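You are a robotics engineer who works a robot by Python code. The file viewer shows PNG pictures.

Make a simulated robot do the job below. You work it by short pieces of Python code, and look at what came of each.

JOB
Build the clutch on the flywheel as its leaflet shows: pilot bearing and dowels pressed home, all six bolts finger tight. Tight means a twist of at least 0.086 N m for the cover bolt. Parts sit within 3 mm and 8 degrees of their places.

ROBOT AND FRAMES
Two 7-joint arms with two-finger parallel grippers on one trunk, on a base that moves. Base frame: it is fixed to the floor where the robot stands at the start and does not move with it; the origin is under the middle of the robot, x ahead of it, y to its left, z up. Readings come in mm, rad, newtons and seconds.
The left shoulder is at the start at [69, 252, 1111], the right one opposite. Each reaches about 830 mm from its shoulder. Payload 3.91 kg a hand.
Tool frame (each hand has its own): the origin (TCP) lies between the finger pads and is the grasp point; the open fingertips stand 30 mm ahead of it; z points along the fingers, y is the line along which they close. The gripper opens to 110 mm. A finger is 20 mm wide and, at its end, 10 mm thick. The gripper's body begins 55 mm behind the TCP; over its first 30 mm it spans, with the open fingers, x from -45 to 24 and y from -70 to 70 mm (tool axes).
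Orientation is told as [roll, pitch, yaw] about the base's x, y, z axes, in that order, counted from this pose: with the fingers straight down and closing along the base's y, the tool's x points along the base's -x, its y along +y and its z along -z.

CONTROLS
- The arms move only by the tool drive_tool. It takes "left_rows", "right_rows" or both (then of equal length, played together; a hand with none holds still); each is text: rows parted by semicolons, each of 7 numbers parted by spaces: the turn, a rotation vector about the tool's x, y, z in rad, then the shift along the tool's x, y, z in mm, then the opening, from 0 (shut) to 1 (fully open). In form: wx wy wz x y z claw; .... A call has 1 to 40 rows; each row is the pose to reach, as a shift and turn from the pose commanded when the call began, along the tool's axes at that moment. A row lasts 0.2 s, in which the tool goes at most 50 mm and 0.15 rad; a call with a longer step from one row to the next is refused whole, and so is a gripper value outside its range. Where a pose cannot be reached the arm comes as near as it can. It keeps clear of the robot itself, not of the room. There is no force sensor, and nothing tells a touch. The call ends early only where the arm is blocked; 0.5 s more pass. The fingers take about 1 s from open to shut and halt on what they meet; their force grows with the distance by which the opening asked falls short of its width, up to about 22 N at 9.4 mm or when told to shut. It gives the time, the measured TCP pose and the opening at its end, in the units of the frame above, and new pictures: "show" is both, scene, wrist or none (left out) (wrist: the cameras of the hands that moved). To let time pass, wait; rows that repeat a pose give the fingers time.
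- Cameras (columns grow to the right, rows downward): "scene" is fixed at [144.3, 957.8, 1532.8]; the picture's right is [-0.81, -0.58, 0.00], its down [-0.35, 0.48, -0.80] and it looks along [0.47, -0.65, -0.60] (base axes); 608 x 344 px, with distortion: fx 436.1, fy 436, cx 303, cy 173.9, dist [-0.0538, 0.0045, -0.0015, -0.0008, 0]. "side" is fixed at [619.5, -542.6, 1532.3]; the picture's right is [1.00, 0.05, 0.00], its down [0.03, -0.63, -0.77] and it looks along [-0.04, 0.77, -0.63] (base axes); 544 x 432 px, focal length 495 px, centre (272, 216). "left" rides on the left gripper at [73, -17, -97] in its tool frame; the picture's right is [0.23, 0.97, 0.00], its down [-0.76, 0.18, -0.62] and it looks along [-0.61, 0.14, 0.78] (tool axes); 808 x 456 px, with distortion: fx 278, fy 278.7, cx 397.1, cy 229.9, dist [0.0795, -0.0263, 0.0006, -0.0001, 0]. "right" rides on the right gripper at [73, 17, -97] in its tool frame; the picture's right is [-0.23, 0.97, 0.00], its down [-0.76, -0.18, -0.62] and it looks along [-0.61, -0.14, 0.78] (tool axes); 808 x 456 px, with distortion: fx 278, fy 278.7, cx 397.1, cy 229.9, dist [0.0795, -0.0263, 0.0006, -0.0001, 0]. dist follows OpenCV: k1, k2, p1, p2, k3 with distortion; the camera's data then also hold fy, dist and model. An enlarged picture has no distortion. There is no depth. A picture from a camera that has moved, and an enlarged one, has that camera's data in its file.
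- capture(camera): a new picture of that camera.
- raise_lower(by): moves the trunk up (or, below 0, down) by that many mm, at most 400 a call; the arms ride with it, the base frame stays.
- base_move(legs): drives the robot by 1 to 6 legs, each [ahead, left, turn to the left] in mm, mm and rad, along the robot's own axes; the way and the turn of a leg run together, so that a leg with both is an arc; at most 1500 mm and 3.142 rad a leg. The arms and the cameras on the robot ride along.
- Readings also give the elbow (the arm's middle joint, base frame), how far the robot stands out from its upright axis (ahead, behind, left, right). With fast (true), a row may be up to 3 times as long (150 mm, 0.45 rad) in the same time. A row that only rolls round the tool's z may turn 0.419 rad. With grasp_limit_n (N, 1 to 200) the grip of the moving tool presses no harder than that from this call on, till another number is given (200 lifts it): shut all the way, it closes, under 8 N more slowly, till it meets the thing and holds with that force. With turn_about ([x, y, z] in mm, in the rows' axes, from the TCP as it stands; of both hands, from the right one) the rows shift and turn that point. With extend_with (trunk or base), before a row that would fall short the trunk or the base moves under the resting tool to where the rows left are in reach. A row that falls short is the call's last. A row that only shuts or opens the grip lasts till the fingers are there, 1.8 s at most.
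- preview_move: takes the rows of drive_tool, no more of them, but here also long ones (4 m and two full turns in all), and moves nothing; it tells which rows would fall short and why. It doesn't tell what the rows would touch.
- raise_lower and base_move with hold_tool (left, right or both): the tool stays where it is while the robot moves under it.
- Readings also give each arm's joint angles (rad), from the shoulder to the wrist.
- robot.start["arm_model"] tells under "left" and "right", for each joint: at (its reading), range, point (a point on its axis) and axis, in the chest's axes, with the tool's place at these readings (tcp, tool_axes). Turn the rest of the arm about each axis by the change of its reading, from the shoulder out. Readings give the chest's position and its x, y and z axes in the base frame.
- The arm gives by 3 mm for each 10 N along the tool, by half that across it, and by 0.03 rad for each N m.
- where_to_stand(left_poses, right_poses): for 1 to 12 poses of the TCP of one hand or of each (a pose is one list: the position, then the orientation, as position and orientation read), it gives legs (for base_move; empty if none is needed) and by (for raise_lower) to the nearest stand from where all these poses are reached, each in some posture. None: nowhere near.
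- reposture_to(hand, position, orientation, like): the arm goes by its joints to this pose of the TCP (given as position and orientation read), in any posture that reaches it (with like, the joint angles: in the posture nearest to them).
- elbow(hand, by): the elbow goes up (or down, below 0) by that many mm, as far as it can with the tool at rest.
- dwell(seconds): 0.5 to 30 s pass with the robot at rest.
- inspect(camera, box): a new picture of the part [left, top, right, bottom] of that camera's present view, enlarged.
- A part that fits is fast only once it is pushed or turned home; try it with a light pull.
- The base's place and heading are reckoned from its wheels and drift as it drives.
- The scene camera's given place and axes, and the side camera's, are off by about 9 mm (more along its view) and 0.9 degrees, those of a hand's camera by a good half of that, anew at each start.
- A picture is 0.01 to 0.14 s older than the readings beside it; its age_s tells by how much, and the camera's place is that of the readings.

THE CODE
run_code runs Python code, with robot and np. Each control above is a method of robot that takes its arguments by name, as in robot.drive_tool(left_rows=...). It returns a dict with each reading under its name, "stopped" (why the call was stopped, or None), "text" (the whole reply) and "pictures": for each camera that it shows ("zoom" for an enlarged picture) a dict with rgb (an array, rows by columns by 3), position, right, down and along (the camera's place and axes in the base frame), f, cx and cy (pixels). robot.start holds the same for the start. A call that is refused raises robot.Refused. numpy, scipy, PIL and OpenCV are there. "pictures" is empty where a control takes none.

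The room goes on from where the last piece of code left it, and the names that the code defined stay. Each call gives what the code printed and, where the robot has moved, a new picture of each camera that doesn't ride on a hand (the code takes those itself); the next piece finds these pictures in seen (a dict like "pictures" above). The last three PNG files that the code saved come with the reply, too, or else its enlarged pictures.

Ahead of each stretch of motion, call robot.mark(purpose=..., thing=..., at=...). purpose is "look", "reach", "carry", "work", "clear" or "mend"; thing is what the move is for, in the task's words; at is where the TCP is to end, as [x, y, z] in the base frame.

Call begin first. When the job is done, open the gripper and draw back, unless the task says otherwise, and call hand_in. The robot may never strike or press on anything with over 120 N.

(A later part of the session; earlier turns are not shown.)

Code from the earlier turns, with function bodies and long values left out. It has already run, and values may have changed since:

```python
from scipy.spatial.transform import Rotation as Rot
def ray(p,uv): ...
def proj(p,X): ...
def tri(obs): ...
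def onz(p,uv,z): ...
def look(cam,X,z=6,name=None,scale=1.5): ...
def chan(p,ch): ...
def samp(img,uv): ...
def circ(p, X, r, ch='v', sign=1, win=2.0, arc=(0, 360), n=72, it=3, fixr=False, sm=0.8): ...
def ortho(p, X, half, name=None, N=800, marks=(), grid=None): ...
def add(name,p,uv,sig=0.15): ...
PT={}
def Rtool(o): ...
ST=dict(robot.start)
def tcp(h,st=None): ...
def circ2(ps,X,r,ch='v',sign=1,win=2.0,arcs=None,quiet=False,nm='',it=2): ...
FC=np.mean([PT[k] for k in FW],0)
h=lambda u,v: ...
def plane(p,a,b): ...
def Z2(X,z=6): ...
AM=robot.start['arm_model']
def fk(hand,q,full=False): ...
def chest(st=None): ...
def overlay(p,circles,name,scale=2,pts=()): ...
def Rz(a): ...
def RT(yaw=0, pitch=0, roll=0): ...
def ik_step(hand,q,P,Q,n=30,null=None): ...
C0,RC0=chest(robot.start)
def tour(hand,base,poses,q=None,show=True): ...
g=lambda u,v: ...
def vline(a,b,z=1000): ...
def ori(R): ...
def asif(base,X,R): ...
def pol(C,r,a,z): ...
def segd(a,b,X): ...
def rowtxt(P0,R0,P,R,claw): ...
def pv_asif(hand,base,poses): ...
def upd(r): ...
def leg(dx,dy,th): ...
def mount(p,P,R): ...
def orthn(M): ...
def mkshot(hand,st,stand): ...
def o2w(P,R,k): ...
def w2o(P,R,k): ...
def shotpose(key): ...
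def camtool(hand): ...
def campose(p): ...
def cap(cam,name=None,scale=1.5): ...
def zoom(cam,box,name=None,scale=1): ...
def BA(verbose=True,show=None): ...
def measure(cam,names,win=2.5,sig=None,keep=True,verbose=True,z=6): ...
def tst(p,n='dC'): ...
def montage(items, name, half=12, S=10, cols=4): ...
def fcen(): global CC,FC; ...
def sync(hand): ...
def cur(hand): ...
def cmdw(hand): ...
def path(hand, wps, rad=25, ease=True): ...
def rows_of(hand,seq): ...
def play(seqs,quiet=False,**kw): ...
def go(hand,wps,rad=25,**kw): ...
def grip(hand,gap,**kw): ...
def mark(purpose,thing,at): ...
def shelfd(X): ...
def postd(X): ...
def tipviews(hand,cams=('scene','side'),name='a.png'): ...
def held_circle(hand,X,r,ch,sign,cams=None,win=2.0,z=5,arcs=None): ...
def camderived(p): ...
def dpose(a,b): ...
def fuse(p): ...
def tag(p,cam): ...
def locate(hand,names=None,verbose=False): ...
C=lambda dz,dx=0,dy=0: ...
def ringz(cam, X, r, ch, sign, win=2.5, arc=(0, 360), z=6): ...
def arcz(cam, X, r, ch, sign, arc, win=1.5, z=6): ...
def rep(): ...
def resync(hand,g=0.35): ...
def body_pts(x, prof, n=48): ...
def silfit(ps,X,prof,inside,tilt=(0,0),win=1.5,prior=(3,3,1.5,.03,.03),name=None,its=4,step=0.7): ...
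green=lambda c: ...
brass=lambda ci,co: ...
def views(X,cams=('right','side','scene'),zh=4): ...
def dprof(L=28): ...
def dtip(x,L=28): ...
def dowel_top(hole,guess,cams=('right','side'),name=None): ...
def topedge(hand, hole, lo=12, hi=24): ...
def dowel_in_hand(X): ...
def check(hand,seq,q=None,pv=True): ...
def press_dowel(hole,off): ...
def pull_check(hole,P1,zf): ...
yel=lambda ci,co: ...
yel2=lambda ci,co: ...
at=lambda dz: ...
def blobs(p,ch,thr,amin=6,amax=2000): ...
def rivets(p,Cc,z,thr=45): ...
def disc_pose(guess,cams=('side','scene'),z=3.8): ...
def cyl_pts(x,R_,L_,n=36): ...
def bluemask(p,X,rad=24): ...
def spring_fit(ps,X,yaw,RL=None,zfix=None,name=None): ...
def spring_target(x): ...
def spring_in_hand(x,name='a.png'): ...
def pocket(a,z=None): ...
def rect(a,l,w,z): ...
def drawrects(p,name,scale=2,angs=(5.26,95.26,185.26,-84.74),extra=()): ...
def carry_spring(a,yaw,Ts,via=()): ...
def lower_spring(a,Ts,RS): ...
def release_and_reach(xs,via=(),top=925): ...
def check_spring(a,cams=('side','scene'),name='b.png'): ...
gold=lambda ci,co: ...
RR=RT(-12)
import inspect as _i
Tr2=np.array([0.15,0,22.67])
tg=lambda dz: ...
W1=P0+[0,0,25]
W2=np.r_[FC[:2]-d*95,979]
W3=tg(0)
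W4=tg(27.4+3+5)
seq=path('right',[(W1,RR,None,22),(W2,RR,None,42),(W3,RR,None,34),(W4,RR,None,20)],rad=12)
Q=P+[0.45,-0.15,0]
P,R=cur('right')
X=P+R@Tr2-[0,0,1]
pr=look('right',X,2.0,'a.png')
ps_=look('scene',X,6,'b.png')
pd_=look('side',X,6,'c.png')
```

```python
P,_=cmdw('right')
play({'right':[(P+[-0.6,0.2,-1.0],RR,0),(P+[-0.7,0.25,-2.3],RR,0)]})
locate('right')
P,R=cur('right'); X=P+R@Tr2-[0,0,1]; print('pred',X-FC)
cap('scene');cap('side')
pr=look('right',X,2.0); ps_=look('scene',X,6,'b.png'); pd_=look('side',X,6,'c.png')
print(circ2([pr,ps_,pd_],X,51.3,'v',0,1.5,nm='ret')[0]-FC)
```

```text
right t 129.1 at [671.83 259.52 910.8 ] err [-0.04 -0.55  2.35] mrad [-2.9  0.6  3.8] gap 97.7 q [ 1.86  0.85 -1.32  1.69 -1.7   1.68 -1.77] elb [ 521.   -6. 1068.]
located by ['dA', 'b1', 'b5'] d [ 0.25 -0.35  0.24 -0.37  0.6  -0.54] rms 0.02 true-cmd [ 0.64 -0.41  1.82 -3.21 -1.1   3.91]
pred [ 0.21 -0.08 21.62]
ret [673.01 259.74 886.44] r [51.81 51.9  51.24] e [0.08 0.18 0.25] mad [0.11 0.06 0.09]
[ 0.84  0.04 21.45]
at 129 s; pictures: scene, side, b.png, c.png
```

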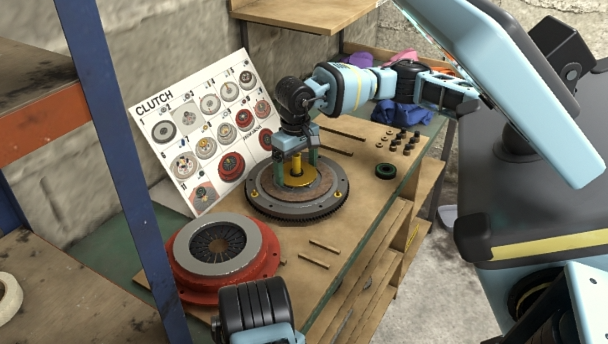

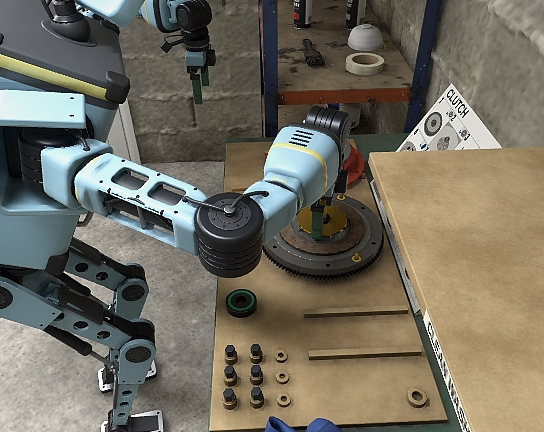

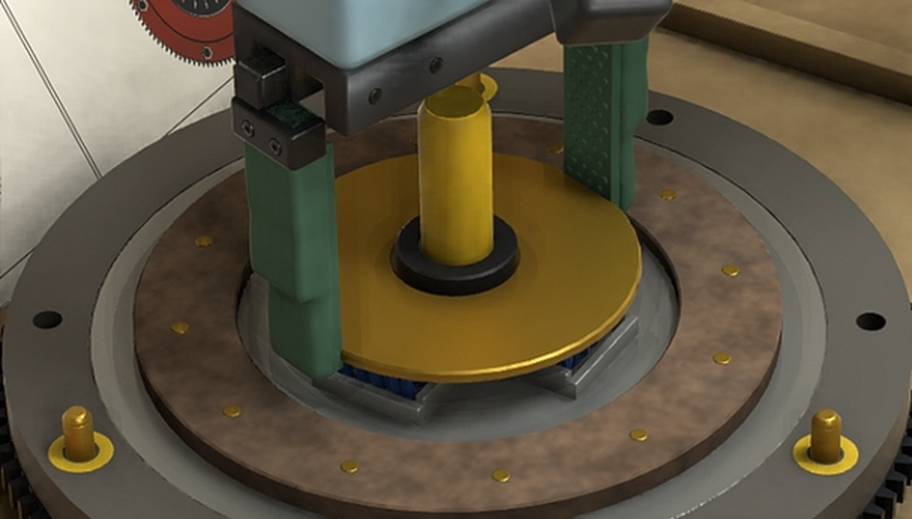

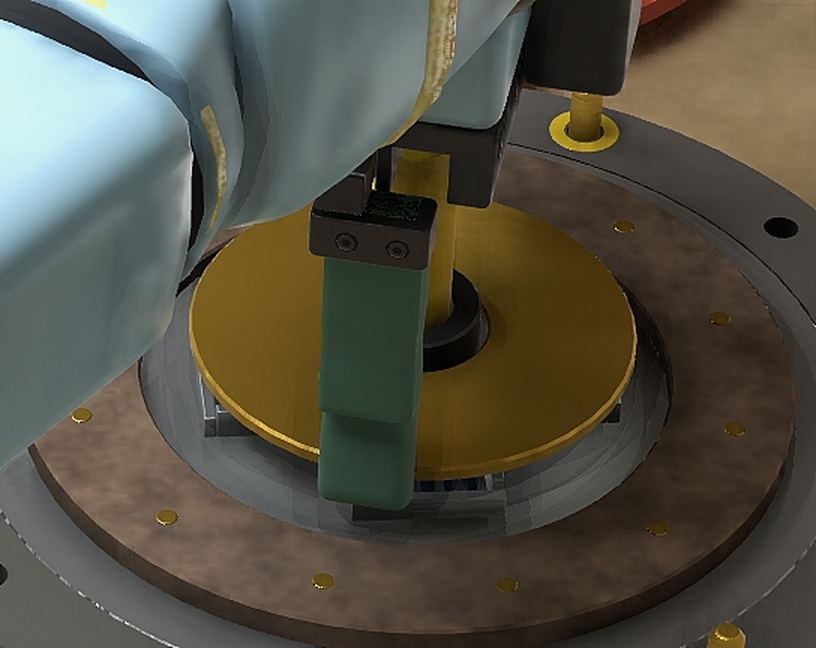

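```python
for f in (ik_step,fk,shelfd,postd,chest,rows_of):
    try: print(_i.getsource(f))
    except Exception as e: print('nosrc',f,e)
print({k:v.round(1).tolist() for k,v in PT.items()})
print(AM['left']['range'],AM['right']['range'])
print(C0,RC0)
print({k:v for k,v in ST.items() if k not in('text','arm_model')})
print(robot.start['left_joint angles'],robot.start['right_joint angles'])
```

```text
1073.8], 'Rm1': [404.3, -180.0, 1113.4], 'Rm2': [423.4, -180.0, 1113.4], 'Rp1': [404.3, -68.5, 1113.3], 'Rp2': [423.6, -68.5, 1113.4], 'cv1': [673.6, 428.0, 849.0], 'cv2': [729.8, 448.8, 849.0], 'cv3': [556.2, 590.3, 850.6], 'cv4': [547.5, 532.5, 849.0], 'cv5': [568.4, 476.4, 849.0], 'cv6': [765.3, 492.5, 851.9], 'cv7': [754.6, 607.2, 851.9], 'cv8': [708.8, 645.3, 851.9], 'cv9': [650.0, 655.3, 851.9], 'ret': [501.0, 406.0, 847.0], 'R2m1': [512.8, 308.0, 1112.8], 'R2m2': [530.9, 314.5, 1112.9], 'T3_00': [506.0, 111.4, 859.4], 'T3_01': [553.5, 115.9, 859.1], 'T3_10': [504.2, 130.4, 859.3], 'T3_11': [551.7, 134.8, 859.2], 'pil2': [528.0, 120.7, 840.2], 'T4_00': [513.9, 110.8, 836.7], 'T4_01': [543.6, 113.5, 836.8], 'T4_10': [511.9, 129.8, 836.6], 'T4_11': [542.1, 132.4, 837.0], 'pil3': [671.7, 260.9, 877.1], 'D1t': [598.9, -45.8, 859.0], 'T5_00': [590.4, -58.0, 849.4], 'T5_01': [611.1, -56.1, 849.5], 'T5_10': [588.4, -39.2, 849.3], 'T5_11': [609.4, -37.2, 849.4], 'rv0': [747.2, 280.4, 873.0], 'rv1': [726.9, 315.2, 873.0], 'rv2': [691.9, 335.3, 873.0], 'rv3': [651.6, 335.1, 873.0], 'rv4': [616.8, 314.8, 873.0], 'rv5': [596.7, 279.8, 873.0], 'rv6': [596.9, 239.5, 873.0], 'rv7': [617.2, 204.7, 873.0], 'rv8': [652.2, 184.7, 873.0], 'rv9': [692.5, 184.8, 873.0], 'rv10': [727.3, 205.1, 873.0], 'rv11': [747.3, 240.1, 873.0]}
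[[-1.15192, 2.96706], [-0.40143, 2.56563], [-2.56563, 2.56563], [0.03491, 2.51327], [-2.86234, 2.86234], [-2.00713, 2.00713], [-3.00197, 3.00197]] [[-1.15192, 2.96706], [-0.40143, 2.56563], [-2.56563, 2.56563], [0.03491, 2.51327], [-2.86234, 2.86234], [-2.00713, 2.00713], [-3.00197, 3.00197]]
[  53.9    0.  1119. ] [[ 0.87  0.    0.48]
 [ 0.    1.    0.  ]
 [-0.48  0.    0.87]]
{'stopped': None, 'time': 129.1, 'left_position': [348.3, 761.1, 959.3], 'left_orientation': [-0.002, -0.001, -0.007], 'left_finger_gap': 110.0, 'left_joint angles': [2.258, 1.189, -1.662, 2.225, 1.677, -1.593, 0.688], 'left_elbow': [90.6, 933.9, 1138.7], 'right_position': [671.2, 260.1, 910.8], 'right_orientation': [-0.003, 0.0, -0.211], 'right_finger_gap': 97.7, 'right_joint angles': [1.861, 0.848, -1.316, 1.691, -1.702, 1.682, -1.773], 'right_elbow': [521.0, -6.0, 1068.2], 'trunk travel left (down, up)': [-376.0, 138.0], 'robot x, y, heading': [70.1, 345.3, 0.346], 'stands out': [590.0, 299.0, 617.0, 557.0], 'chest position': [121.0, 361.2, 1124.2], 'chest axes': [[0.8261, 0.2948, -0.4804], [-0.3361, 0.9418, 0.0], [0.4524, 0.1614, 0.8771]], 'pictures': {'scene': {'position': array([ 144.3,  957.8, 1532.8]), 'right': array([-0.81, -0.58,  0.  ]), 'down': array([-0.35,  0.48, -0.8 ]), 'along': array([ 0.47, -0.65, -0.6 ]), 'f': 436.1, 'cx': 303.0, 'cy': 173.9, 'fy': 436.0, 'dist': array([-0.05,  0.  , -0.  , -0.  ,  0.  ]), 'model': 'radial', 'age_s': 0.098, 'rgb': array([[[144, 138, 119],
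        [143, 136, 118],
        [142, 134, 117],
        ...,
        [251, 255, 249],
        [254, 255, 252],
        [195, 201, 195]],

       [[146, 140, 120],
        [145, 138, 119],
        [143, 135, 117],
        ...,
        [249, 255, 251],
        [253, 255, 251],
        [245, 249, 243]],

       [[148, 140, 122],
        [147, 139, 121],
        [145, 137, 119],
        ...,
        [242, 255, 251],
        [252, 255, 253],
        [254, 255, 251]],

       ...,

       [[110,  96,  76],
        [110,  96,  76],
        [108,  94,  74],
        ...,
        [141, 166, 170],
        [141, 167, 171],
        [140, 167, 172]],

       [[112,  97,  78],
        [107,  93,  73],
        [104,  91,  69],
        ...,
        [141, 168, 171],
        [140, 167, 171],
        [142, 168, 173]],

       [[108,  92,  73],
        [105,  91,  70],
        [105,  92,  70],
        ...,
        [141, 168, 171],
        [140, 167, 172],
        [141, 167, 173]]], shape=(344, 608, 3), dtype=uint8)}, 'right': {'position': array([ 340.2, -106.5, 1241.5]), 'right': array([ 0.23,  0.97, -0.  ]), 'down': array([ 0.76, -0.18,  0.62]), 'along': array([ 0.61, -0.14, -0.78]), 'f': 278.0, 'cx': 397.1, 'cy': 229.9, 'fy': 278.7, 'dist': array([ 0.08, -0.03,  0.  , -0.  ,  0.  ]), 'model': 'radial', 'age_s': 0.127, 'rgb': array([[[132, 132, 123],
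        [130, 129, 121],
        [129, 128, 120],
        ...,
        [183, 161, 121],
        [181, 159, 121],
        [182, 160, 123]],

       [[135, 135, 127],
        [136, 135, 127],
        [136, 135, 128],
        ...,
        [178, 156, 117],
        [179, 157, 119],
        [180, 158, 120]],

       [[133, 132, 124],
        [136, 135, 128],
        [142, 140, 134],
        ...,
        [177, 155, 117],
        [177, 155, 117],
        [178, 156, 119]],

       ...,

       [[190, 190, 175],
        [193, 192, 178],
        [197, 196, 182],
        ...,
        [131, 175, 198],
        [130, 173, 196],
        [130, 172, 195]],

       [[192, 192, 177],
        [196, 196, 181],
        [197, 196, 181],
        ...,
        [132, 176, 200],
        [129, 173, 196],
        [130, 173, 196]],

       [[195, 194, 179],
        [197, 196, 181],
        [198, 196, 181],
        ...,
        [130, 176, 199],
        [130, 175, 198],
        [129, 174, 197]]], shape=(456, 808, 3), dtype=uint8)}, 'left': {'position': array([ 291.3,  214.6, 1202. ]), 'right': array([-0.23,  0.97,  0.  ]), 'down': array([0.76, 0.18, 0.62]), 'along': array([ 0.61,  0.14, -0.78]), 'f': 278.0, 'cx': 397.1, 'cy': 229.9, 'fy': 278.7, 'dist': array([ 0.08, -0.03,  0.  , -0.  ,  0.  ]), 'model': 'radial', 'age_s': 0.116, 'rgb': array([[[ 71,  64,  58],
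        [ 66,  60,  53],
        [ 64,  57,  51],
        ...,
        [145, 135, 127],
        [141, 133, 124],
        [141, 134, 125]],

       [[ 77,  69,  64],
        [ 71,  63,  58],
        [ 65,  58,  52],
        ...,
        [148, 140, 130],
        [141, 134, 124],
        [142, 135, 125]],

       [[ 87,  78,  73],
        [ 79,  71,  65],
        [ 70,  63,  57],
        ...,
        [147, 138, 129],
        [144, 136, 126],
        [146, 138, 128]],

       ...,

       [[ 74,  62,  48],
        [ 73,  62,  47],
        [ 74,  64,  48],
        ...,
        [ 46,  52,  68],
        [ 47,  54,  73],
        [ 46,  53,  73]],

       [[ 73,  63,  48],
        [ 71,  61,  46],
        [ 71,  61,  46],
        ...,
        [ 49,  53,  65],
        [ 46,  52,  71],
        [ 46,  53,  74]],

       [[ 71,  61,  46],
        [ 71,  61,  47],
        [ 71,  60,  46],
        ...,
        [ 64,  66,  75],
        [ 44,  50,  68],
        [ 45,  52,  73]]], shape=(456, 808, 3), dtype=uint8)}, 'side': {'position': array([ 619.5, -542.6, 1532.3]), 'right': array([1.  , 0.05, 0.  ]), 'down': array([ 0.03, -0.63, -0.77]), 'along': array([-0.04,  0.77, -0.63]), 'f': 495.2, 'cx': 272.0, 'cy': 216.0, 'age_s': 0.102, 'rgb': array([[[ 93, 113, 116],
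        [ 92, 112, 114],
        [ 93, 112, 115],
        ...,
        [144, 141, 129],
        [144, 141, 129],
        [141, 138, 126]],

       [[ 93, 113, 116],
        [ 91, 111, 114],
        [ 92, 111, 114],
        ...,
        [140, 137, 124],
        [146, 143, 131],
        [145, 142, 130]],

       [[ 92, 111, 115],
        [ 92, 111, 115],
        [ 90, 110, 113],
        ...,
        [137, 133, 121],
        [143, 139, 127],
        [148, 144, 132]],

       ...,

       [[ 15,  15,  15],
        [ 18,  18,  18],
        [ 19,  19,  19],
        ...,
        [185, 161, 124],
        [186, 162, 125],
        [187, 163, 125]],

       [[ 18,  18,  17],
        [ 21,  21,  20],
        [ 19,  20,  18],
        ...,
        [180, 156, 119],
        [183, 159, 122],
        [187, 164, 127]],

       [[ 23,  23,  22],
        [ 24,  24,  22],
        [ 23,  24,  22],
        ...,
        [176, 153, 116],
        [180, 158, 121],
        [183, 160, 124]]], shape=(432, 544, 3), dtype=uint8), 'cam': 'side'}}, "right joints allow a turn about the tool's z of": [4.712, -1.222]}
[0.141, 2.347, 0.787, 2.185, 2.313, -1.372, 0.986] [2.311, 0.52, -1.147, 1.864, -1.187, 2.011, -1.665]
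at 129 s; pictures: none, as the robot has not moved
```

```python
cap('side'); cap('scene')
pA=zoom('side',[20,210,300,432],'a.png',2)
pB=zoom('scene',[330,140,608,344],'b.png',2)
```

```text
at 129 s; pictures: a.png, b.png
```

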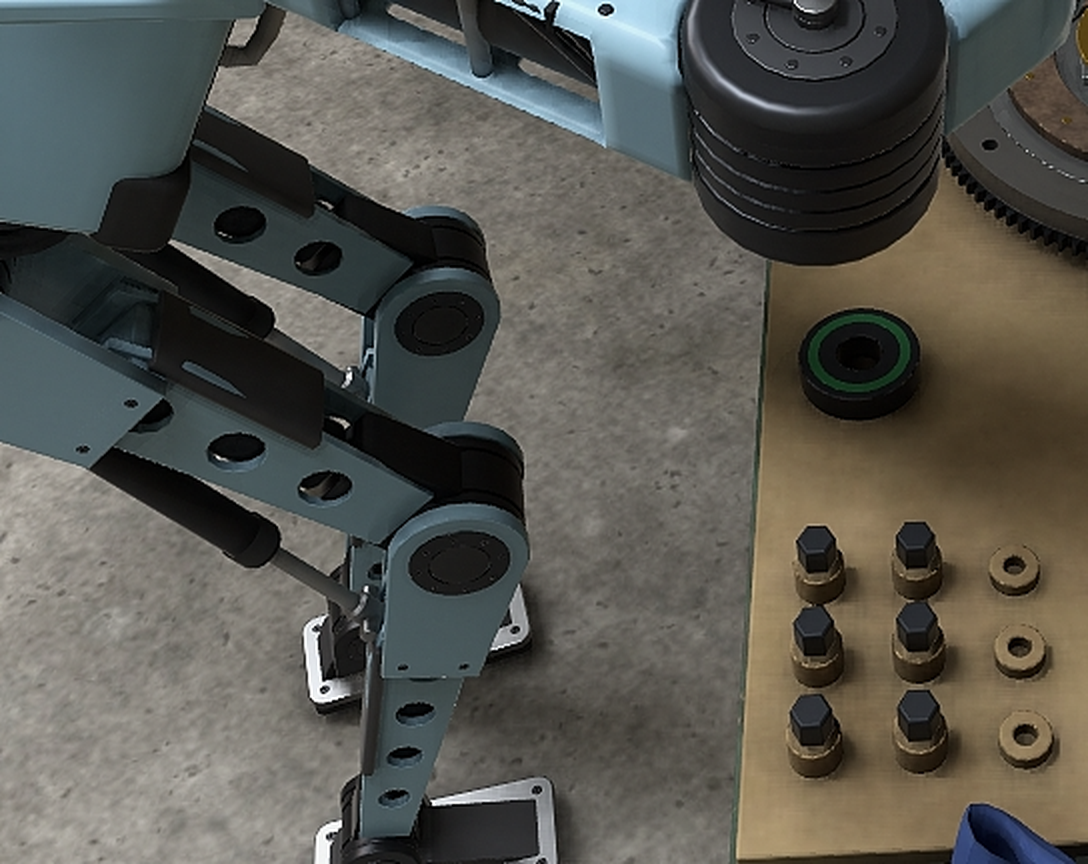

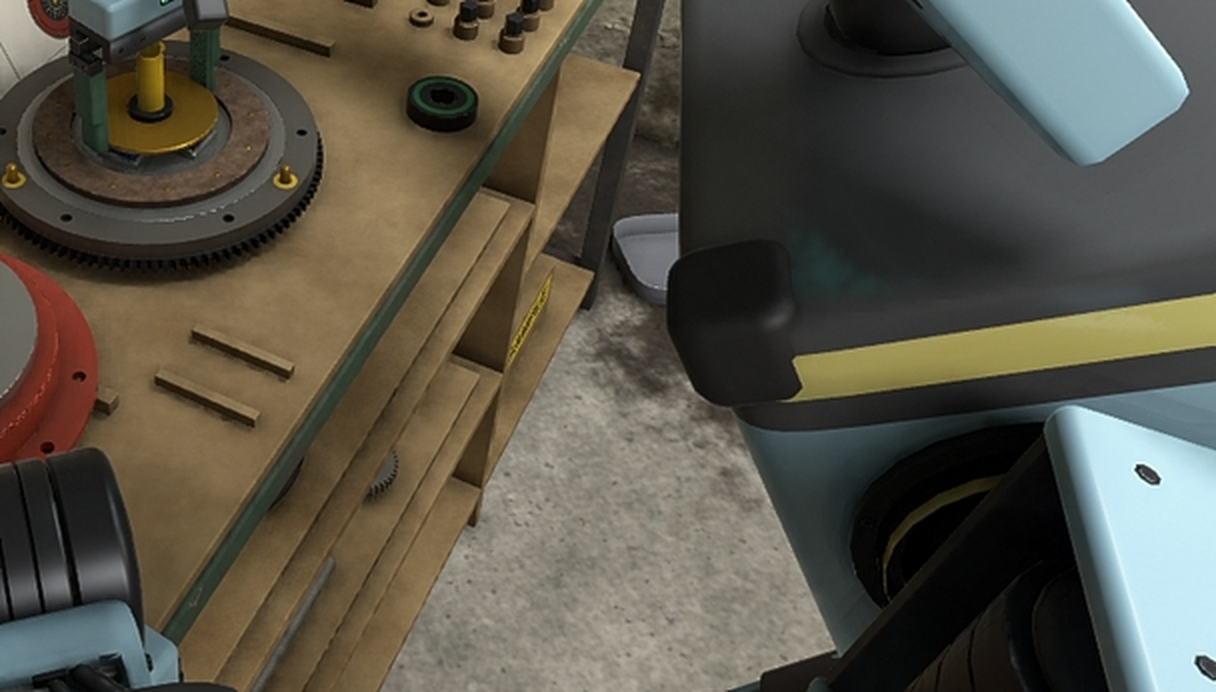

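```python
import time
CCn=np.array([661.8,542.0,849.4])
def beamd(X): return np.linalg.norm([max(540-X[0],0),max(728-X[1],0),max(abs(X[2]-931)-20,0)])
def clear_of(W,P,R):
    d=(W[5]-W[4])/np.linalg.norm(W[5]-W[4])
    L=[(W[5]-d*s,r) for s,r in((0,55),(40,50),(75,66),(100,66),(125,64),(150,60),(175,55),(220,50),(260,50))]+[(W[3],70),(W[5]+(P-W[5])*.3,45)]
    L+=[(P+R@[a,b,-75],25) for a in(-25,10) for b in(-55,0,55)]+[(P+R@[73,0,-97],35)]
    return min(shelfd(X)-r for X,r in L),min(min(postd(X),beamd(X))-r for X,r in L),L
def poses2(hand,phi,rad=100):
    a=phi if hand=='left' else phi-180
    R=RT(a-180); u=np.array([np.cos(np.radians(a)),np.sin(np.radians(a)),0])*rad
    return [(np.r_[CCn[:2],893]+u,R),(np.r_[CCn[:2],995]+u,R),(np.r_[(CCn[:2]+FC[:2])/2,995]+u,R),(np.r_[FC[:2],995]+u,R),(np.r_[FC[:2],903]+u,R)]
def evalb(hand,base,phi,dz=0,q0=None,show=False):
    Rb=Rz(base[2]); c=np.array([base[0],base[1],dz])+Rb@(C0+[1.2,0,5]); Rc=Rb@RC0
    lim=np.array(AM[hand]['range'])
    q=np.array(q0 if q0 is not None else ([2.2,1.1,-1.6,2.0,1.7,-1.6,0.7] if hand=='left' else [1.9,0.85,-1.35,1.7,-1.7,1.68,1.5]))
    mm=ms=mp=1e9; me=0; qs=[]
    for i,(X,R) in enumerate(poses2(hand,phi)):
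        p0,R0=fk(hand,q); P=Rc.T@(X-c); Q=Rc.T@R; rv=Rot.from_matrix(R0.T@Q).as_rotvec()
        for s in (0.34,0.67,1):
            q,e,pts=ik_step(hand,q,p0+(P-p0)*s,R0@Rot.from_rotvec(rv*s).as_matrix(),2 if s<1 else 6)
        m=np.minimum(q-lim[:,0],lim[:,1]-q); W=pts@Rc.T+c; a,b,_=clear_of(W,X,R)
        mm=min(mm,m.min());ms=min(ms,a);mp=min(mp,b);me=max(me,e); qs.append(q)
        if show: print(hand,q,'e %.0f m %.2f j%d shelf %.0f post %.0f'%(e,m.min(),m.argmin()+1,a,b),'elb',W[3].round(0),'wr',W[5].round(0),'reach %.0f'%np.linalg.norm(W[5]-W[1]))
    return mm,ms,mp,me,np.array(qs)
t=time.time()
for hnd in('left','right'): evalb(hnd,(150,290,30),130,show=True)
print(time.time()-t)
```

```text
left [ 2.06  0.32 -1.65  1.46  1.57 -1.49 -0.25] e 0 m 0.52 j6 shelf 535 post -23 elb [ 331.  773. 1108.] wr [ 597.  619. 1083.] reach 517
left [ 2.21  0.31 -1.56  1.44  1.69 -1.64 -0.26] e 0 m 0.36 j6 shelf 521 post -22 elb [ 330.  770. 1159.] wr [ 597.  619. 1185.] reach 521
left [ 2.23  0.03 -1.55  1.42  1.71 -1.62 -0.  ] e 0 m 0.38 j6 shelf 388 post 48 elb [ 382.  693. 1165.] wr [ 603.  477. 1185.] reach 525
left [ 2.25 -0.33 -1.54  1.18  1.73 -1.61  0.12] e 0 m 0.07 j2 shelf 255 post 111 elb [ 415.  577. 1168.] wr [ 608.  336. 1185.] reach 566
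left [ 2.09 -0.33 -1.66  1.21  1.62 -1.49  0.14] e 0 m 0.07 j2 shelf 263 post 106 elb [ 419.  580. 1116.] wr [ 608.  336. 1093.] reach 561
right [ 1.89  0.44 -1.37  1.4  -1.76  1.66  2.34] e 0 m 0.35 j6 shelf 93 post 184 elb [ 664.  164. 1062.] wr [ 726.  465. 1083.] reach 528
right [ 2.12  0.43 -1.42  1.38 -1.56  1.74  2.35] e 0 m 0.26 j6 shelf 64 post 215 elb [ 667.  167. 1132.] wr [ 726.  465. 1185.] reach 532
right [ 2.17  0.86 -1.49  1.76 -1.48  1.71  2.31] e 0 m 0.30 j6 shelf -17 post 344 elb [ 662.   27. 1140.] wr [ 731.  324. 1185.] reach 454
right [ 2.23  1.25 -1.53  1.94 -1.46  1.72  2.1 ] e 0 m 0.28 j6 shelf -33 post 480 elb [ 606.  -92. 1135.] wr [ 736.  183. 1185.] reach 411
right [ 2.08  1.27 -1.63  1.97 -1.6   1.51  2.1 ] e 0 m 0.50 j6 shelf 5 post 466 elb [ 604.  -95. 1112.] wr [ 736.  183. 1093.] reach 405
0.1469573974609375
at 129 s; pictures: none, as the robot has not moved
```

```python
def poses2(hand,phi,rad=100):
    a=phi if hand=='left' else phi-180
    R=RT(a-180); u=np.array([np.cos(np.radians(a)),np.sin(np.radians(a)),0])*rad
    return [(np.r_[CCn[:2],890]+u,R),(np.r_[CCn[:2],950]+u,R),(np.r_[(CCn[:2]+FC[:2])/2,990]+u,R),(np.r_[FC[:2],990]+u,R),(np.r_[FC[:2],903]+u,R)]
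from scipy.optimize import minimize
QL=[[2.2,1.1,-1.6,2.0,1.7,-1.6,0.7]];QR=[[1.9,0.85,-1.35,1.7,-1.7,1.68,1.5]]
res=[]
t=time.time()
for phi in(100,120,140):
  for hd in(0,12,24,36):
    for bx in(60,110,160):
      for by in(250,300,350,400):
        a=evalb('left',(bx,by,hd),phi); 
        if a[3]>2: continue
        b=evalb('right',(bx,by,hd),phi)
        res.append((phi,hd,bx,by,*a[:4],*b[:4]))
print(time.time()-t)
res=np.array(res)
sc=np.minimum.reduce([res[:,4]*200,res[:,6],res[:,8]*200,res[:,9],100-res[:,11]*50])
for i in np.argsort(-sc)[:25]: print(res[i].round(2).tolist(),round(sc[i]))
```

```text
12.095787286758423
[120.0, 24.0, 60.0, 250.0, 0.05, 260.09, 0.63, 0.0, 0.26, -3.16, 198.89, 0.02] -3
[140.0, 24.0, 110.0, 300.0, 0.1, 248.57, -13.62, 0.0, 0.27, -14.15, 167.59, 0.01] -14
[100.0, 24.0, 110.0, 250.0, 0.16, 263.42, -19.06, 0.0, 0.18, -3.63, 225.7, 0.02] -19
[120.0, 24.0, 110.0, 250.0, 0.23, 260.09, -17.2, 0.0, 0.27, -19.58, 198.89, 0.02] -20
[140.0, 24.0, 110.0, 250.0, 0.24, 248.57, 0.7, 0.0, 0.27, -24.12, 167.59, 0.02] -24
[120.0, 24.0, 110.0, 300.0, 0.09, 260.09, -31.76, 0.0, 0.28, -9.95, 198.89, 0.01] -32
[140.0, 24.0, 160.0, 300.0, 0.19, 248.57, -28.4, 0.0, 0.28, -35.18, 167.59, 0.01] -35
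[100.0, 24.0, 110.0, 300.0, 0.01, 263.43, -36.35, 0.0, 0.17, 5.45, 225.7, 0.02] -36
[120.0, 24.0, 160.0, 250.0, 0.34, 260.09, -32.16, 0.0, 0.29, -37.49, 198.89, 0.01] -37
[100.0, 12.0, 60.0, 300.0, 0.23, 263.42, -39.39, 0.0, 0.27, 24.12, 225.7, 0.02] -39
[100.0, 24.0, 160.0, 250.0, 0.3, 263.42, -40.22, 0.0, 0.02, -17.57, 225.7, 0.03] -40
[120.0, 36.0, 160.0, 250.0, 0.05, 260.09, -11.99, 0.0, 0.27, -41.83, 198.89, 0.01] -42
[140.0, 24.0, 160.0, 350.0, 0.04, 248.58, -42.03, 0.0, 0.28, -20.93, 167.59, 0.01] -42
[140.0, 12.0, 160.0, 300.0, 0.4, 248.58, -42.57, 0.0, 0.26, -22.62, 167.59, 0.01] -43
[100.0, 12.0, 110.0, 250.0, 0.37, 263.42, -42.67, 0.0, 0.21, 5.31, 225.7, 0.02] -43
[140.0, 12.0, 110.0, 350.0, 0.25, 248.57, -43.8, 0.0, 0.28, 6.13, 167.59, 0.01] -44
[120.0, 12.0, 160.0, 250.0, 0.38, 260.09, -45.38, 0.0, 0.2, -26.11, 198.89, 0.01] -45
[140.0, 24.0, 160.0, 250.0, 0.32, 248.57, -12.95, 0.0, 0.28, -46.49, 167.59, 0.02] -46
[120.0, 12.0, 60.0, 350.0, 0.15, 260.09, -46.57, 0.0, 0.27, 20.66, 198.89, 0.01] -47
[120.0, 24.0, 160.0, 300.0, 0.21, 260.09, -47.03, 0.0, 0.29, -26.22, 198.89, 0.01] -47
[100.0, 0.0, 160.0, 400.0, 0.38, 263.43, -48.71, 0.0, 0.3, 24.41, 225.7, 0.01] -49
[120.0, 12.0, 110.0, 300.0, 0.38, 260.09, -48.75, 0.0, 0.28, -2.04, 198.89, 0.01] -49
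[140.0, 36.0, 160.0, 250.0, 0.06, 248.57, 4.87, 0.0, 0.28, -51.24, 167.59, 0.01] -51
[140.0, 12.0, 110.0, 400.0, 0.09, 248.58, -53.25, 0.0, 0.28, 16.18, 167.59, 0.01] -53
[140.0, 12.0, 160.0, 350.0, 0.31, 248.58, -54.21, 0.0, 0.29, -11.43, 167.59, 0.01] -54
at 129 s; pictures: none, as the robot has not moved
```

```python
def family(hand,q,P,Q,step=0.09,n=16):
    lim=np.array(AM[hand]['range']); out=[]
    def jac(q):
        p,R,pts,ax=fk(hand,q,True)
        return np.r_[np.cross(ax,p-pts).T/200,ax.T],np.r_[(P-p)/200,Rot.from_matrix(Q@R.T).as_rotvec()],pts
    for sg in(1,-1):
        qq=q.copy(); prev=None
        for i in range(n):
            J,e,pts=jac(qq); v=np.linalg.svd(J)[2][-1]
            if prev is None: v=v*np.sign(v[2])*sg
            elif v@prev<0: v=-v
            prev=v
            if not(i==0 and sg==-1) and np.linalg.norm(e)<0.02: out.append((qq.copy(),pts))
            qq=qq+v*step*2+np.linalg.pinv(J)@e
            J,e,pts=jac(qq); qq=qq+np.linalg.pinv(J)@e
            if (np.minimum(qq-lim[:,0],lim[:,1]-qq)<-0.25).any(): break
    return out
def swv(W):
    u=(W[5]-W[1])/np.linalg.norm(W[5]-W[1]); e=W[3]-W[1]; e=e-u*(e@u); up=np.array([0,0,1.])-u*u[2]; up/=np.linalg.norm(up)
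    return np.degrees(np.arcsin(np.clip(e@up/np.linalg.norm(e),-1,1)))
def famshow(hand,base,phi,dz=0,idx=(0,1,3,4)):
    Rb=Rz(base[2]); c=np.array([base[0],base[1],dz])+Rb@(C0+[1.2,0,5]); Rc=Rb@RC0; lim=np.array(AM[hand]['range'])
    qs=evalb(hand,base,phi,dz)[4]
    for i in idx:
        X,R=poses2(hand,phi)[i]; rows=[]
        for q,pts in family(hand,qs[i],Rc.T@(X-c),Rc.T@R):
            W=pts@Rc.T+c; a,b,_=clear_of(W,X,R); m=np.minimum(q-lim[:,0],lim[:,1]-q)
            if m.min()>0: rows.append((swv(W),min(a,b),m.min(),m.argmin()+1,W[3][2]))
        print(hand,i,' | '.join('%.0f: c%.0f m%.2f j%d z%.0f'%r for r in sorted(rows)))
for b,phi in(((90,280,20),125),((110,300,24),140)):
    for dz in(0,120):
        print(b,phi,dz); famshow('left',b,phi,dz); famshow('right',b,phi,dz)
```

```text
z1114 | -57: c203 m0.27 j2 z1119 | -50: c202 m0.30 j2 z1125 | -43: c194 m0.32 j2 z1132 | -35: c187 m0.35 j2 z1140 | -28: c181 m0.37 j2 z1148 | -21: c176 m0.38 j2 z1157 | -13: c173 m0.39 j2 z1167 | -6: c171 m0.39 j2 z1177 | 1: c171 m0.39 j2 z1187 | 9: c172 m0.39 j2 z1197 | 16: c175 m0.38 j2 z1207 | 23: c179 m0.36 j2 z1216 | 30: c185 m0.34 j2 z1225 | 37: c192 m0.32 j2 z1233 | 44: c200 m0.22 j3 z1240 | 51: c203 m0.11 j3 z1247
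right 3 -42: c16 m0.02 j6 z1072 | -36: c10 m0.08 j6 z1088 | -30: c5 m0.15 j6 z1106 | -24: c2 m0.21 j6 z1123 | -19: c-1 m0.28 j6 z1141 | -14: c-3 m0.34 j6 z1159 | -8: c-5 m0.41 j6 z1176 | -3: c-6 m0.47 j6 z1193 | 1: c-5 m0.53 j6 z1211 | 6: c-3 m0.59 j6 z1228 | 11: c-1 m0.66 j6 z1245 | 17: c3 m0.59 j3 z1262 | 22: c7 m0.46 j3 z1280 | 27: c13 m0.34 j3 z1297 | 33: c19 m0.22 j3 z1315 | 39: c25 m0.10 j3 z1331
right 4 -65: c80 m0.02 j6 z993 | -59: c75 m0.05 j6 z1002 | -52: c69 m0.10 j6 z1014 | -46: c63 m0.15 j6 z1027 | -40: c57 m0.21 j6 z1042 | -34: c51 m0.26 j6 z1058 | -28: c44 m0.32 j6 z1074 | -22: c37 m0.39 j6 z1091 | -16: c30 m0.45 j6 z1108 | -11: c25 m0.51 j6 z1125 | -6: c18 m0.57 j6 z1142 | -0: c12 m0.63 j6 z1158 | 5: c6 m0.69 j6 z1175 | 10: c2 m0.75 j6 z1191 | 15: c-2 m0.66 j3 z1208 | 21: c-3 m0.53 j3 z1224 | 26: c-3 m0.41 j3 z1241 | 32: c-2 m0.29 j3 z1257 | 38: c2 m0.17 j3 z1272 | 44: c6 m0.06 j3 z1287
(110, 300, 24) 140 0
left 0 -42: c7 m0.00 j6 z967 | -36: c1 m0.07 j6 z984 | -29: c-3 m0.14 j6 z1002 | -23: c-7 m0.21 j6 z1022 | -16: c-10 m0.29 j6 z1043 | -10: c-12 m0.37 j6 z1064 | -3: c-13 m0.45 j6 z1086 | 3: c-14 m0.52 j6 z1107 | 10: c-13 m0.60 j6 z1129 | 16: c-12 m0.68 j6 z1150 | 23: c-10 m0.57 j3 z1171 | 30: c-7 m0.47 j3 z1191 | 36: c-2 m0.36 j3 z1209 | 43: c3 m0.26 j3 z1226 | 49: c9 m0.17 j3 z1241 | 55: c15 m0.08 j3 z1253
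left 1 -30: c-6 m0.04 j6 z1032 | -23: c-9 m0.12 j6 z1052 | -17: c-12 m0.20 j6 z1073 | -10: c-13 m0.28 j6 z1094 | -4: c-14 m0.36 j6 z1116 | 3: c-13 m0.43 j6 z1137 | 9: c-12 m0.51 j6 z1159 | 16: c-10 m0.59 j6 z1180 | 22: c-8 m0.59 j1 z1201 | 29: c-4 m0.51 j3 z1221 | 35: c0 m0.41 j3 z1239 | 42: c6 m0.31 j3 z1256 | 48: c12 m0.21 j3 z1272 | 55: c18 m0.12 j3 z1285 | 61: c25 m0.03 j3 z1296
left 3 -33: c146 m0.01 j2 z1073 | -25: c137 m0.04 j2 z1089 | -17: c131 m0.06 j2 z1106 | -10: c127 m0.08 j2 z1125 | -2: c125 m0.09 j2 z1144 | 6: c126 m0.10 j2 z1163 | 13: c130 m0.09 j2 z1182 | 21: c136 m0.08 j2 z1200 | 29: c144 m0.07 j2 z1217 | 36: c154 m0.05 j2 z1232 | 44: c166 m0.03 j2 z1246
left 4 -41: c158 m0.02 j2 z1007 | -34: c147 m0.05 j2 z1022 | -27: c137 m0.07 j2 z1038 | -19: c130 m0.08 j2 z1056 | -11: c125 m0.10 j2 z1075 | -4: c122 m0.10 j2 z1094 | 4: c122 m0.10 j2 z1114 | 12: c125 m0.09 j2 z1133 | 20: c130 m0.07 j2 z1152 | 27: c137 m0.05 j2 z1170 | 35: c146 m0.03 j2 z1186
right 0 -73: c168 m0.02 j6 z981 | -67: c168 m0.04 j6 z986 | -60: c168 m0.07 j6 z993 | -53: c168 m0.10 j6 z1000 | -46: c168 m0.14 j6 z1010 | -39: c168 m0.18 j6 z1020 | -32: c168 m0.23 j6 z1032 | -25: c168 m0.28 j6 z1045 | -18: c161 m0.34 j6 z1058 | -11: c151 m0.39 j6 z1073 | -4: c144 m0.45 j6 z1087 | 3: c139 m0.51 j6 z1102 | 10: c137 m0.57 j6 z1116 | 17: c137 m0.57 j2 z1131 | 24: c141 m0.55 j2 z1144 | 30: c147 m0.46 j3 z1157 | 37: c155 m0.35 j3 z1169 | 44: c164 m0.24 j3 z1180 | 51: c168 m0.13 j3 z1190 | 58: c168 m0.03 j3 z1198
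right 1 -52: c181 m0.01 j6 z1033 | -45: c181 m0.05 j6 z1043 | -38: c180 m0.10 j6 z1053 | -31: c168 m0.15 j6 z1065 | -24: c156 m0.20 j6 z1078 | -17: c147 m0.26 j6 z1092 | -10: c139 m0.31 j6 z1106 | -3: c134 m0.37 j6 z1121 | 4: c132 m0.43 j6 z1136 | 11: c132 m0.49 j6 z1150 | 18: c135 m0.54 j6 z1165 | 25: c141 m0.55 j2 z1178 | 32: c148 m0.47 j3 z1191 | 39: c157 m0.36 j3 z1203 | 46: c168 m0.24 j3 z1214 | 52: c181 m0.14 j3 z1223 | 59: c181 m0.03 j3 z1231
right 3 -22: c-2 m0.06 j6 z1071 | -17: c-7 m0.12 j6 z1087 | -13: c-10 m0.18 j6 z1104 | -8: c-13 m0.24 j6 z1120 | -4: c-14 m0.30 j6 z1135 | 0: c-13 m0.35 j6 z1151 | 5: c-13 m0.41 j6 z1167 | 9: c-11 m0.47 j6 z1183 | 14: c-8 m0.43 j1 z1199 | 19: c-3 m0.34 j1 z1216 | 24: c2 m0.26 j1 z1234 | 29: c10 m0.16 j3 z1251 | 35: c18 m0.04 j3 z1269
right 4 -33: c66 m0.05 j6 z988 | -27: c58 m0.11 j6 z1005 | -22: c52 m0.18 j6 z1023 | -17: c44 m0.24 j6 z1040 | -12: c36 m0.30 j6 z1057 | -8: c30 m0.36 j6 z1073 | -4: c23 m0.42 j6 z1089 | 1: c18 m0.47 j6 z1105 | 5: c12 m0.53 j6 z1121 | 9: c5 m0.59 j6 z1137 | 14: c0 m0.60 j3 z1153 | 18: c-4 m0.47 j3 z1169 | 23: c-6 m0.34 j3 z1187 | 28: c-6 m0.22 j3 z1204 | 34: c-3 m0.10 j3 z1222
(110, 300, 24) 140 120
left 0 -88: c36 m0.02 j6 z983 | -85: c36 m0.02 j6 z984 | -82: c36 m0.03 j6 z985 | -75: c36 m0.04 j6 z989 | -69: c36 m0.07 j6 z995 | -62: c33 m0.10 j6 z1003 | -56: c27 m0.14 j6 z1013 | -49: c21 m0.18 j6 z1025 | -42: c15 m0.23 j6 z1039 | -35: c10 m0.29 j6 z1054 | -29: c6 m0.35 j6 z1071 | -22: c2 m0.42 j6 z1089 | -15: c-2 m0.49 j6 z1108 | -9: c-5 m0.56 j6 z1127 | -2: c-8 m0.63 j6 z1147 | 5: c-9 m0.71 j6 z1167 | 11: c-10 m0.70 j3 z1186 | 18: c-10 m0.59 j3 z1206 | 25: c-8 m0.47 j3 z1224 | 32: c-5 m0.37 j3 z1242 | 38: c-1 m0.26 j3 z1258 | 45: c4 m0.17 j3 z1272 | 51: c10 m0.07 j3 z1285
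left 1 -55: c22 m0.01 j6 z1034 | -48: c16 m0.06 j6 z1047 | -42: c11 m0.12 j6 z1061 | -35: c6 m0.18 j6 z1078 | -29: c1 m0.25 j6 z1096 | -22: c-3 m0.32 j6 z1115 | -15: c-7 m0.39 j6 z1135 | -9: c-9 m0.46 j6 z1156 | -2: c-11 m0.54 j6 z1177 | 4: c-12 m0.62 j6 z1198 | 11: c-13 m0.70 j6 z1219 | 17: c-12 m0.63 j3 z1239 | 24: c-10 m0.52 j3 z1259 | 31: c-7 m0.41 j3 z1278 | 37: c-3 m0.31 j3 z1296 | 44: c3 m0.21 j3 z1312 | 50: c9 m0.12 j3 z1326 | 56: c15 m0.03 j3 z1337
left 3 -45: c168 m0.01 j2 z1104 | -38: c155 m0.04 j2 z1118 | -30: c145 m0.06 j2 z1133 | -23: c136 m0.08 j2 z1150 | -15: c129 m0.09 j2 z1168 | -8: c125 m0.10 j2 z1187 | 0: c124 m0.09 j2 z1206 | 8: c125 m0.09 j2 z1226 | 16: c128 m0.07 j2 z1244 | 23: c134 m0.05 j2 z1262 | 31: c143 m0.02 j2 z1279
left 4 -50: c188 m0.01 j2 z1066 | -42: c176 m0.04 j2 z1077 | -34: c165 m0.05 j2 z1090 | -27: c156 m0.07 j2 z1104 | -19: c148 m0.07 j2 z1120 | -11: c143 m0.07 j2 z1136 | -3: c140 m0.07 j2 z1153 | 4: c139 m0.05 j2 z1170 | 12: c141 m0.04 j2 z1187 | 20: c145 m0.01 j2 z1203
right 0 -70: c168 m0.07 j5 z1069 | -63: c168 m0.19 j5 z1073 | -55: c168 m0.31 j5 z1079 | -48: c168 m0.38 j6 z1086 | -41: c168 m0.42 j6 z1094 | -34: c168 m0.45 j6 z1104 | -26: c168 m0.49 j2 z1113 | -19: c165 m0.50 j2 z1124 | -12: c160 m0.51 j2 z1135 | -5: c157 m0.51 j2 z1146 | 2: c157 m0.51 j2 z1158 | 10: c158 m0.50 j2 z1169 | 17: c161 m0.49 j2 z1180 | 24: c165 m0.47 j2 z1190 | 31: c168 m0.41 j3 z1200 | 38: c168 m0.30 j3 z1209 | 45: c168 m0.19 j3 z1218 | 51: c168 m0.08 j3 z1225
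right 1 -68: c181 m0.11 j5 z1082 | -61: c181 m0.18 j6 z1088 | -54: c181 m0.21 j6 z1095 | -47: c181 m0.25 j6 z1104 | -40: c170 m0.29 j6 z1113 | -33: c160 m0.33 j6 z1124 | -26: c151 m0.38 j6 z1136 | -19: c145 m0.43 j6 z1149 | -12: c141 m0.48 j6 z1162 | -5: c139 m0.54 j6 z1175 | 2: c139 m0.56 j2 z1189 | 9: c141 m0.56 j2 z1203 | 16: c146 m0.54 j2 z1216 | 23: c153 m0.53 j2 z1228 | 30: c162 m0.45 j3 z1240 | 37: c173 m0.33 j3 z1252 | 44: c181 m0.22 j3 z1262 | 51: c181 m0.11 j3 z1270 | 57: c181 m0.01 j3 z1278
right 3 -37: c12 m0.05 j6 z1079 | -31: c4 m0.12 j6 z1096 | -26: c-2 m0.18 j6 z1114 | -20: c-6 m0.25 j6 z1132 | -15: c-9 m0.31 j6 z1149 | -11: c-11 m0.37 j6 z1166 | -6: c-13 m0.43 j6 z1182 | -2: c-13 m0.48 j6 z1198 | 2: c-12 m0.54 j6 z1214 | 7: c-9 m0.60 j6 z1229 | 11: c-5 m0.65 j6 z1245 | 15: c-0 m0.57 j3 z1261 | 20: c6 m0.44 j3 z1278 | 25: c13 m0.32 j3 z1295 | 30: c21 m0.19 j3 z1312 | 36: c29 m0.08 j3 z1329
right 4 -59: c84 m0.02 j6 z993 | -53: c78 m0.07 j6 z1004 | -47: c70 m0.12 j6 z1018 | -40: c62 m0.18 j6 z1034 | -34: c55 m0.24 j6 z1050 | -28: c46 m0.30 j6 z1067 | -23: c38 m0.36 j6 z1084 | -17: c30 m0.42 j6 z1101 | -12: c22 m0.48 j6 z1118 | -7: c15 m0.54 j6 z1134 | -3: c8 m0.60 j6 z1150 | 2: c1 m0.66 j6 z1165 | 6: c-5 m0.71 j6 z1181 | 11: c-9 m0.77 j6 z1196 | 16: c-12 m0.65 j3 z1212 | 21: c-12 m0.52 j3 z1227 | 26: c-11 m0.39 j3 z1243 | 31: c-8 m0.26 j3 z1259 | 37: c-3 m0.14 j3 z1275 | 42: c4 m0.03 j3 z1290
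at 129 s; pictures: none, as the robot has not moved
```

```python
def poses3(hand,a,rad=98,aB=None):
    aB=a if aB is None else aB
    u=lambda a:np.array([np.cos(np.radians(a)),np.sin(np.radians(a)),0])*rad
    am=(a+aB)/2
    return [(np.r_[CCn[:2],890]+u(a),RT(a-180)),(np.r_[CCn[:2]-[0,20],940]+u(a),RT(a-180)),(np.r_[(CCn[:2]+FC[:2])/2,990]+u(am),RT(am-180)),(np.r_[FC[:2]+[0,15],985]+u(aB),RT(aB-180)),(np.r_[FC[:2],903]+u(aB),RT(aB-180))]
def ev3(hand,base,a,dz=0,show=False,aB=None):
    Rb=Rz(base[2]); c=np.array([base[0],base[1],dz])+Rb@(C0+[1.2,0,5]); Rc=Rb@RC0
    lim=np.array(AM[hand]['range'])
    q=np.array([2.05,0.5,-1.65,1.5,1.6,-1.5,0.] if hand=='left' else [1.9,0.5,-1.35,1.4,-1.7,1.68,2.2]); out=[]
    for i,(X,R) in enumerate(poses3(hand,a,aB=aB)):
        q,e,pts=ik_step(hand,q,Rc.T@(X-c),Rc.T@R,7 if i else 12)
        m=np.minimum(q-lim[:,0],lim[:,1]-q); W=pts@Rc.T+c; s,p,_=clear_of(W,X,R)
        out.append((min(s,p),m.min(),e,np.linalg.norm(W[5]-W[1]),q[3]))
        if show: print(hand,q,'e %.0f m %.2f j%d shelf %.0f post %.0f'%(e,m.min(),m.argmin()+1,s,p),'elb',W[3].round(0),'wr',W[5].round(0),'reach %.0f'%np.linalg.norm(W[5]-W[1]))
    return np.array(out)
t=time.time(); MAP={}
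for hd in(5,15,25,35):
  for bx in(20,60,100,140):
    for by in(220,260,300,340):
        for a in(125,145,165): MAP[hd,bx,by,'L',a]=ev3('left',(bx,by,hd),a)
        for a in(-40,-60,-80): MAP[hd,bx,by,'R',a]=ev3('right',(bx,by,hd),a)
print(time.time()-t)
def scr(o): return np.minimum.reduce([o[:,0],o[:,1]*250,60-o[:,2]*30,(o[:,4]-0.5)*120]).min()
rows=[]
for k in set(k[:3] for k in MAP):
    for aL in(125,145,165):
        for aR in(-40,-60,-80):
            if 160<=aL-aR<=225: rows.append((round(min(scr(MAP[(*k,'L',aL)]),scr(MAP[(*k,'R',aR)]))),k,aL,aR,aL-aR,round(scr(MAP[(*k,'L',aL)])),round(scr(MAP[(*k,'R',aR)]))))
for r in sorted(rows,reverse=True)[:30]: print(r)
```

```text
15.858164072036743
(11, (25, 60, 220), 145, -80, 225, 29, 11)
(8, (25, 60, 260), 145, -80, 225, 8, 17)
(7, (25, 60, 220), 125, -80, 205, 7, 11)
(5, (25, 100, 260), 145, -80, 225, 8, 5)
(5, (25, 60, 260), 145, -60, 205, 8, 5)
(5, (15, 100, 220), 145, -80, 225, 6, 5)
(3, (15, 60, 340), 165, -60, 225, 3, 26)
(1, (15, 100, 300), 165, -60, 225, 1, 6)
(0, (25, 60, 260), 125, -60, 185, 0, 5)
(0, (25, 60, 260), 125, -80, 205, 0, 17)
(0, (15, 60, 260), 145, -80, 225, 5, 0)
(-1, (25, 100, 220), 145, -80, 225, 18, -1)
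(-1, (25, 100, 220), 125, -80, 205, 1, -1)
(-3, (25, 100, 300), 145, -60, 205, -3, -3)
(-3, (25, 100, 300), 145, -80, 225, -3, 12)
(-3, (15, 100, 260), 165, -60, 225, 14, -3)
(-4, (25, 100, 300), 145, -40, 185, -3, -4)
(-6, (15, 140, 220), 145, -80, 225, -4, -6)
(-6, (15, 60, 300), 145, -80, 225, -6, 29)
(-7, (15, 100, 260), 145, -60, 205, -7, -3)
(-7, (15, 100, 260), 145, -80, 225, -7, 12)
(-8, (25, 140, 260), 145, -80, 225, -4, -8)
(-10, (25, 100, 260), 165, -60, 225, 23, -10)
(-10, (25, 100, 260), 145, -60, 205, 8, -10)
(-10, (25, 100, 260), 125, -60, 185, -10, -10)
(-10, (25, 100, 260), 125, -80, 205, -10, 5)
(-11, (25, 100, 260), 165, -40, 205, 23, -11)
(-11, (25, 100, 260), 145, -40, 185, 8, -11)
(-11, (25, 100, 260), 125, -40, 165, -10, -11)
(-11, (15, 100, 340), 165, -40, 205, -11, 15)
at 129 s; pictures: none, as the robot has not moved
```

```python
t=time.time(); MAP={}
for hd in(-5,5,15,25,35,45):
  for bx in(20,60,100,140,180):
    for by in(180,220,260,300,340,380):
        MAP[hd,bx,by,'L']=ev3('left',(bx,by,hd),135)
        MAP[hd,bx,by,'R']=ev3('right',(bx,by,hd),-50)
print(time.time()-t)
def sc2(o): return np.minimum.reduce([o[:,0],o[:,1]*250,80-o[:,2]*30,(o[:,4]-0.5)*120]).min()
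ks=sorted(set(k[:3] for k in MAP))
A=sorted([(round(min(sc2(MAP[(*k,h_)][:2]) for h_ in'LR')),k,[round(sc2(MAP[(*k,h_)][:2])) for h_ in'LR'],[round(sc2(MAP[(*k,h_)][2:3])) for h_ in'LR']) for k in ks],reverse=True)
B=sorted([(round(min(sc2(MAP[(*k,h_)][3:]) for h_ in'LR')),k,[round(sc2(MAP[(*k,h_)][3:])) for h_ in'LR'],[round(sc2(MAP[(*k,h_)][2:3])) for h_ in'LR']) for k in ks],reverse=True)
print('A');[print(r) for r in A[:18]]
print('B');[print(r) for r in B[:18]];
```

```text
15.518042087554932
A
(26, (45, 180, 180), [26, 47], [80, -30])
(26, (45, 140, 220), [26, 50], [36, -22])
(26, (45, 140, 180), [26, 51], [50, -26])
(26, (35, 100, 180), [26, 29], [62, 8])
(25, (35, 100, 220), [25, 61], [64, 8])
(24, (35, 60, 300), [24, 78], [-819, 49])
(23, (35, 140, 180), [23, 59], [80, -15])
(20, (45, 140, 260), [20, 50], [19, -15])
(17, (45, 180, 220), [17, 47], [68, -28])
(16, (35, 60, 340), [16, 77], [-2232, 58])
(16, (35, 60, 260), [16, 58], [9, 42])
(15, (35, 100, 260), [15, 78], [55, 11])
(13, (35, 180, 180), [13, 50], [80, -35])
(12, (45, 100, 300), [12, 65], [-2638, 13])
(12, (35, 140, 220), [12, 62], [80, -14])
(11, (25, 20, 340), [11, 20], [0, 64])
(10, (45, 140, 300), [10, 51], [0, -5])
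(9, (35, 60, 380), [9, 77], [-3063, 60])
B
(38, (15, 20, 260), [40, 38], [71, -65])
(37, (5, 60, 260), [80, 37], [42, -388])
(31, (5, 100, 380), [34, 31], [-33, 69])
(30, (15, 20, 220), [52, 30], [72, -637])
(25, (5, 100, 340), [35, 25], [-21, 64])
(24, (15, 60, 340), [24, 27], [48, 66])
(22, (-5, 100, 260), [22, 27], [-8, -2116])
(20, (-5, 140, 180), [26, 20], [23, -3753])
(18, (5, 60, 220), [80, 18], [61, -1262])
(17, (5, 100, 180), [76, 17], [59, -1596])
(16, (15, 100, 380), [16, 19], [3, 67])
(16, (5, 20, 380), [33, 16], [35, -227])
(15, (15, 60, 180), [80, 15], [80, -282])
(13, (5, 140, 380), [13, 16], [-49, 69])
(13, (-5, 180, 380), [13, 15], [-55, 73])
(11, (15, 100, 340), [48, 11], [13, 67])
(8, (5, 140, 340), [13, 8], [-45, 67])
(8, (-5, 180, 340), [11, 8], [-60, 69])
at 129 s; pictures: none, as the robot has not moved
```

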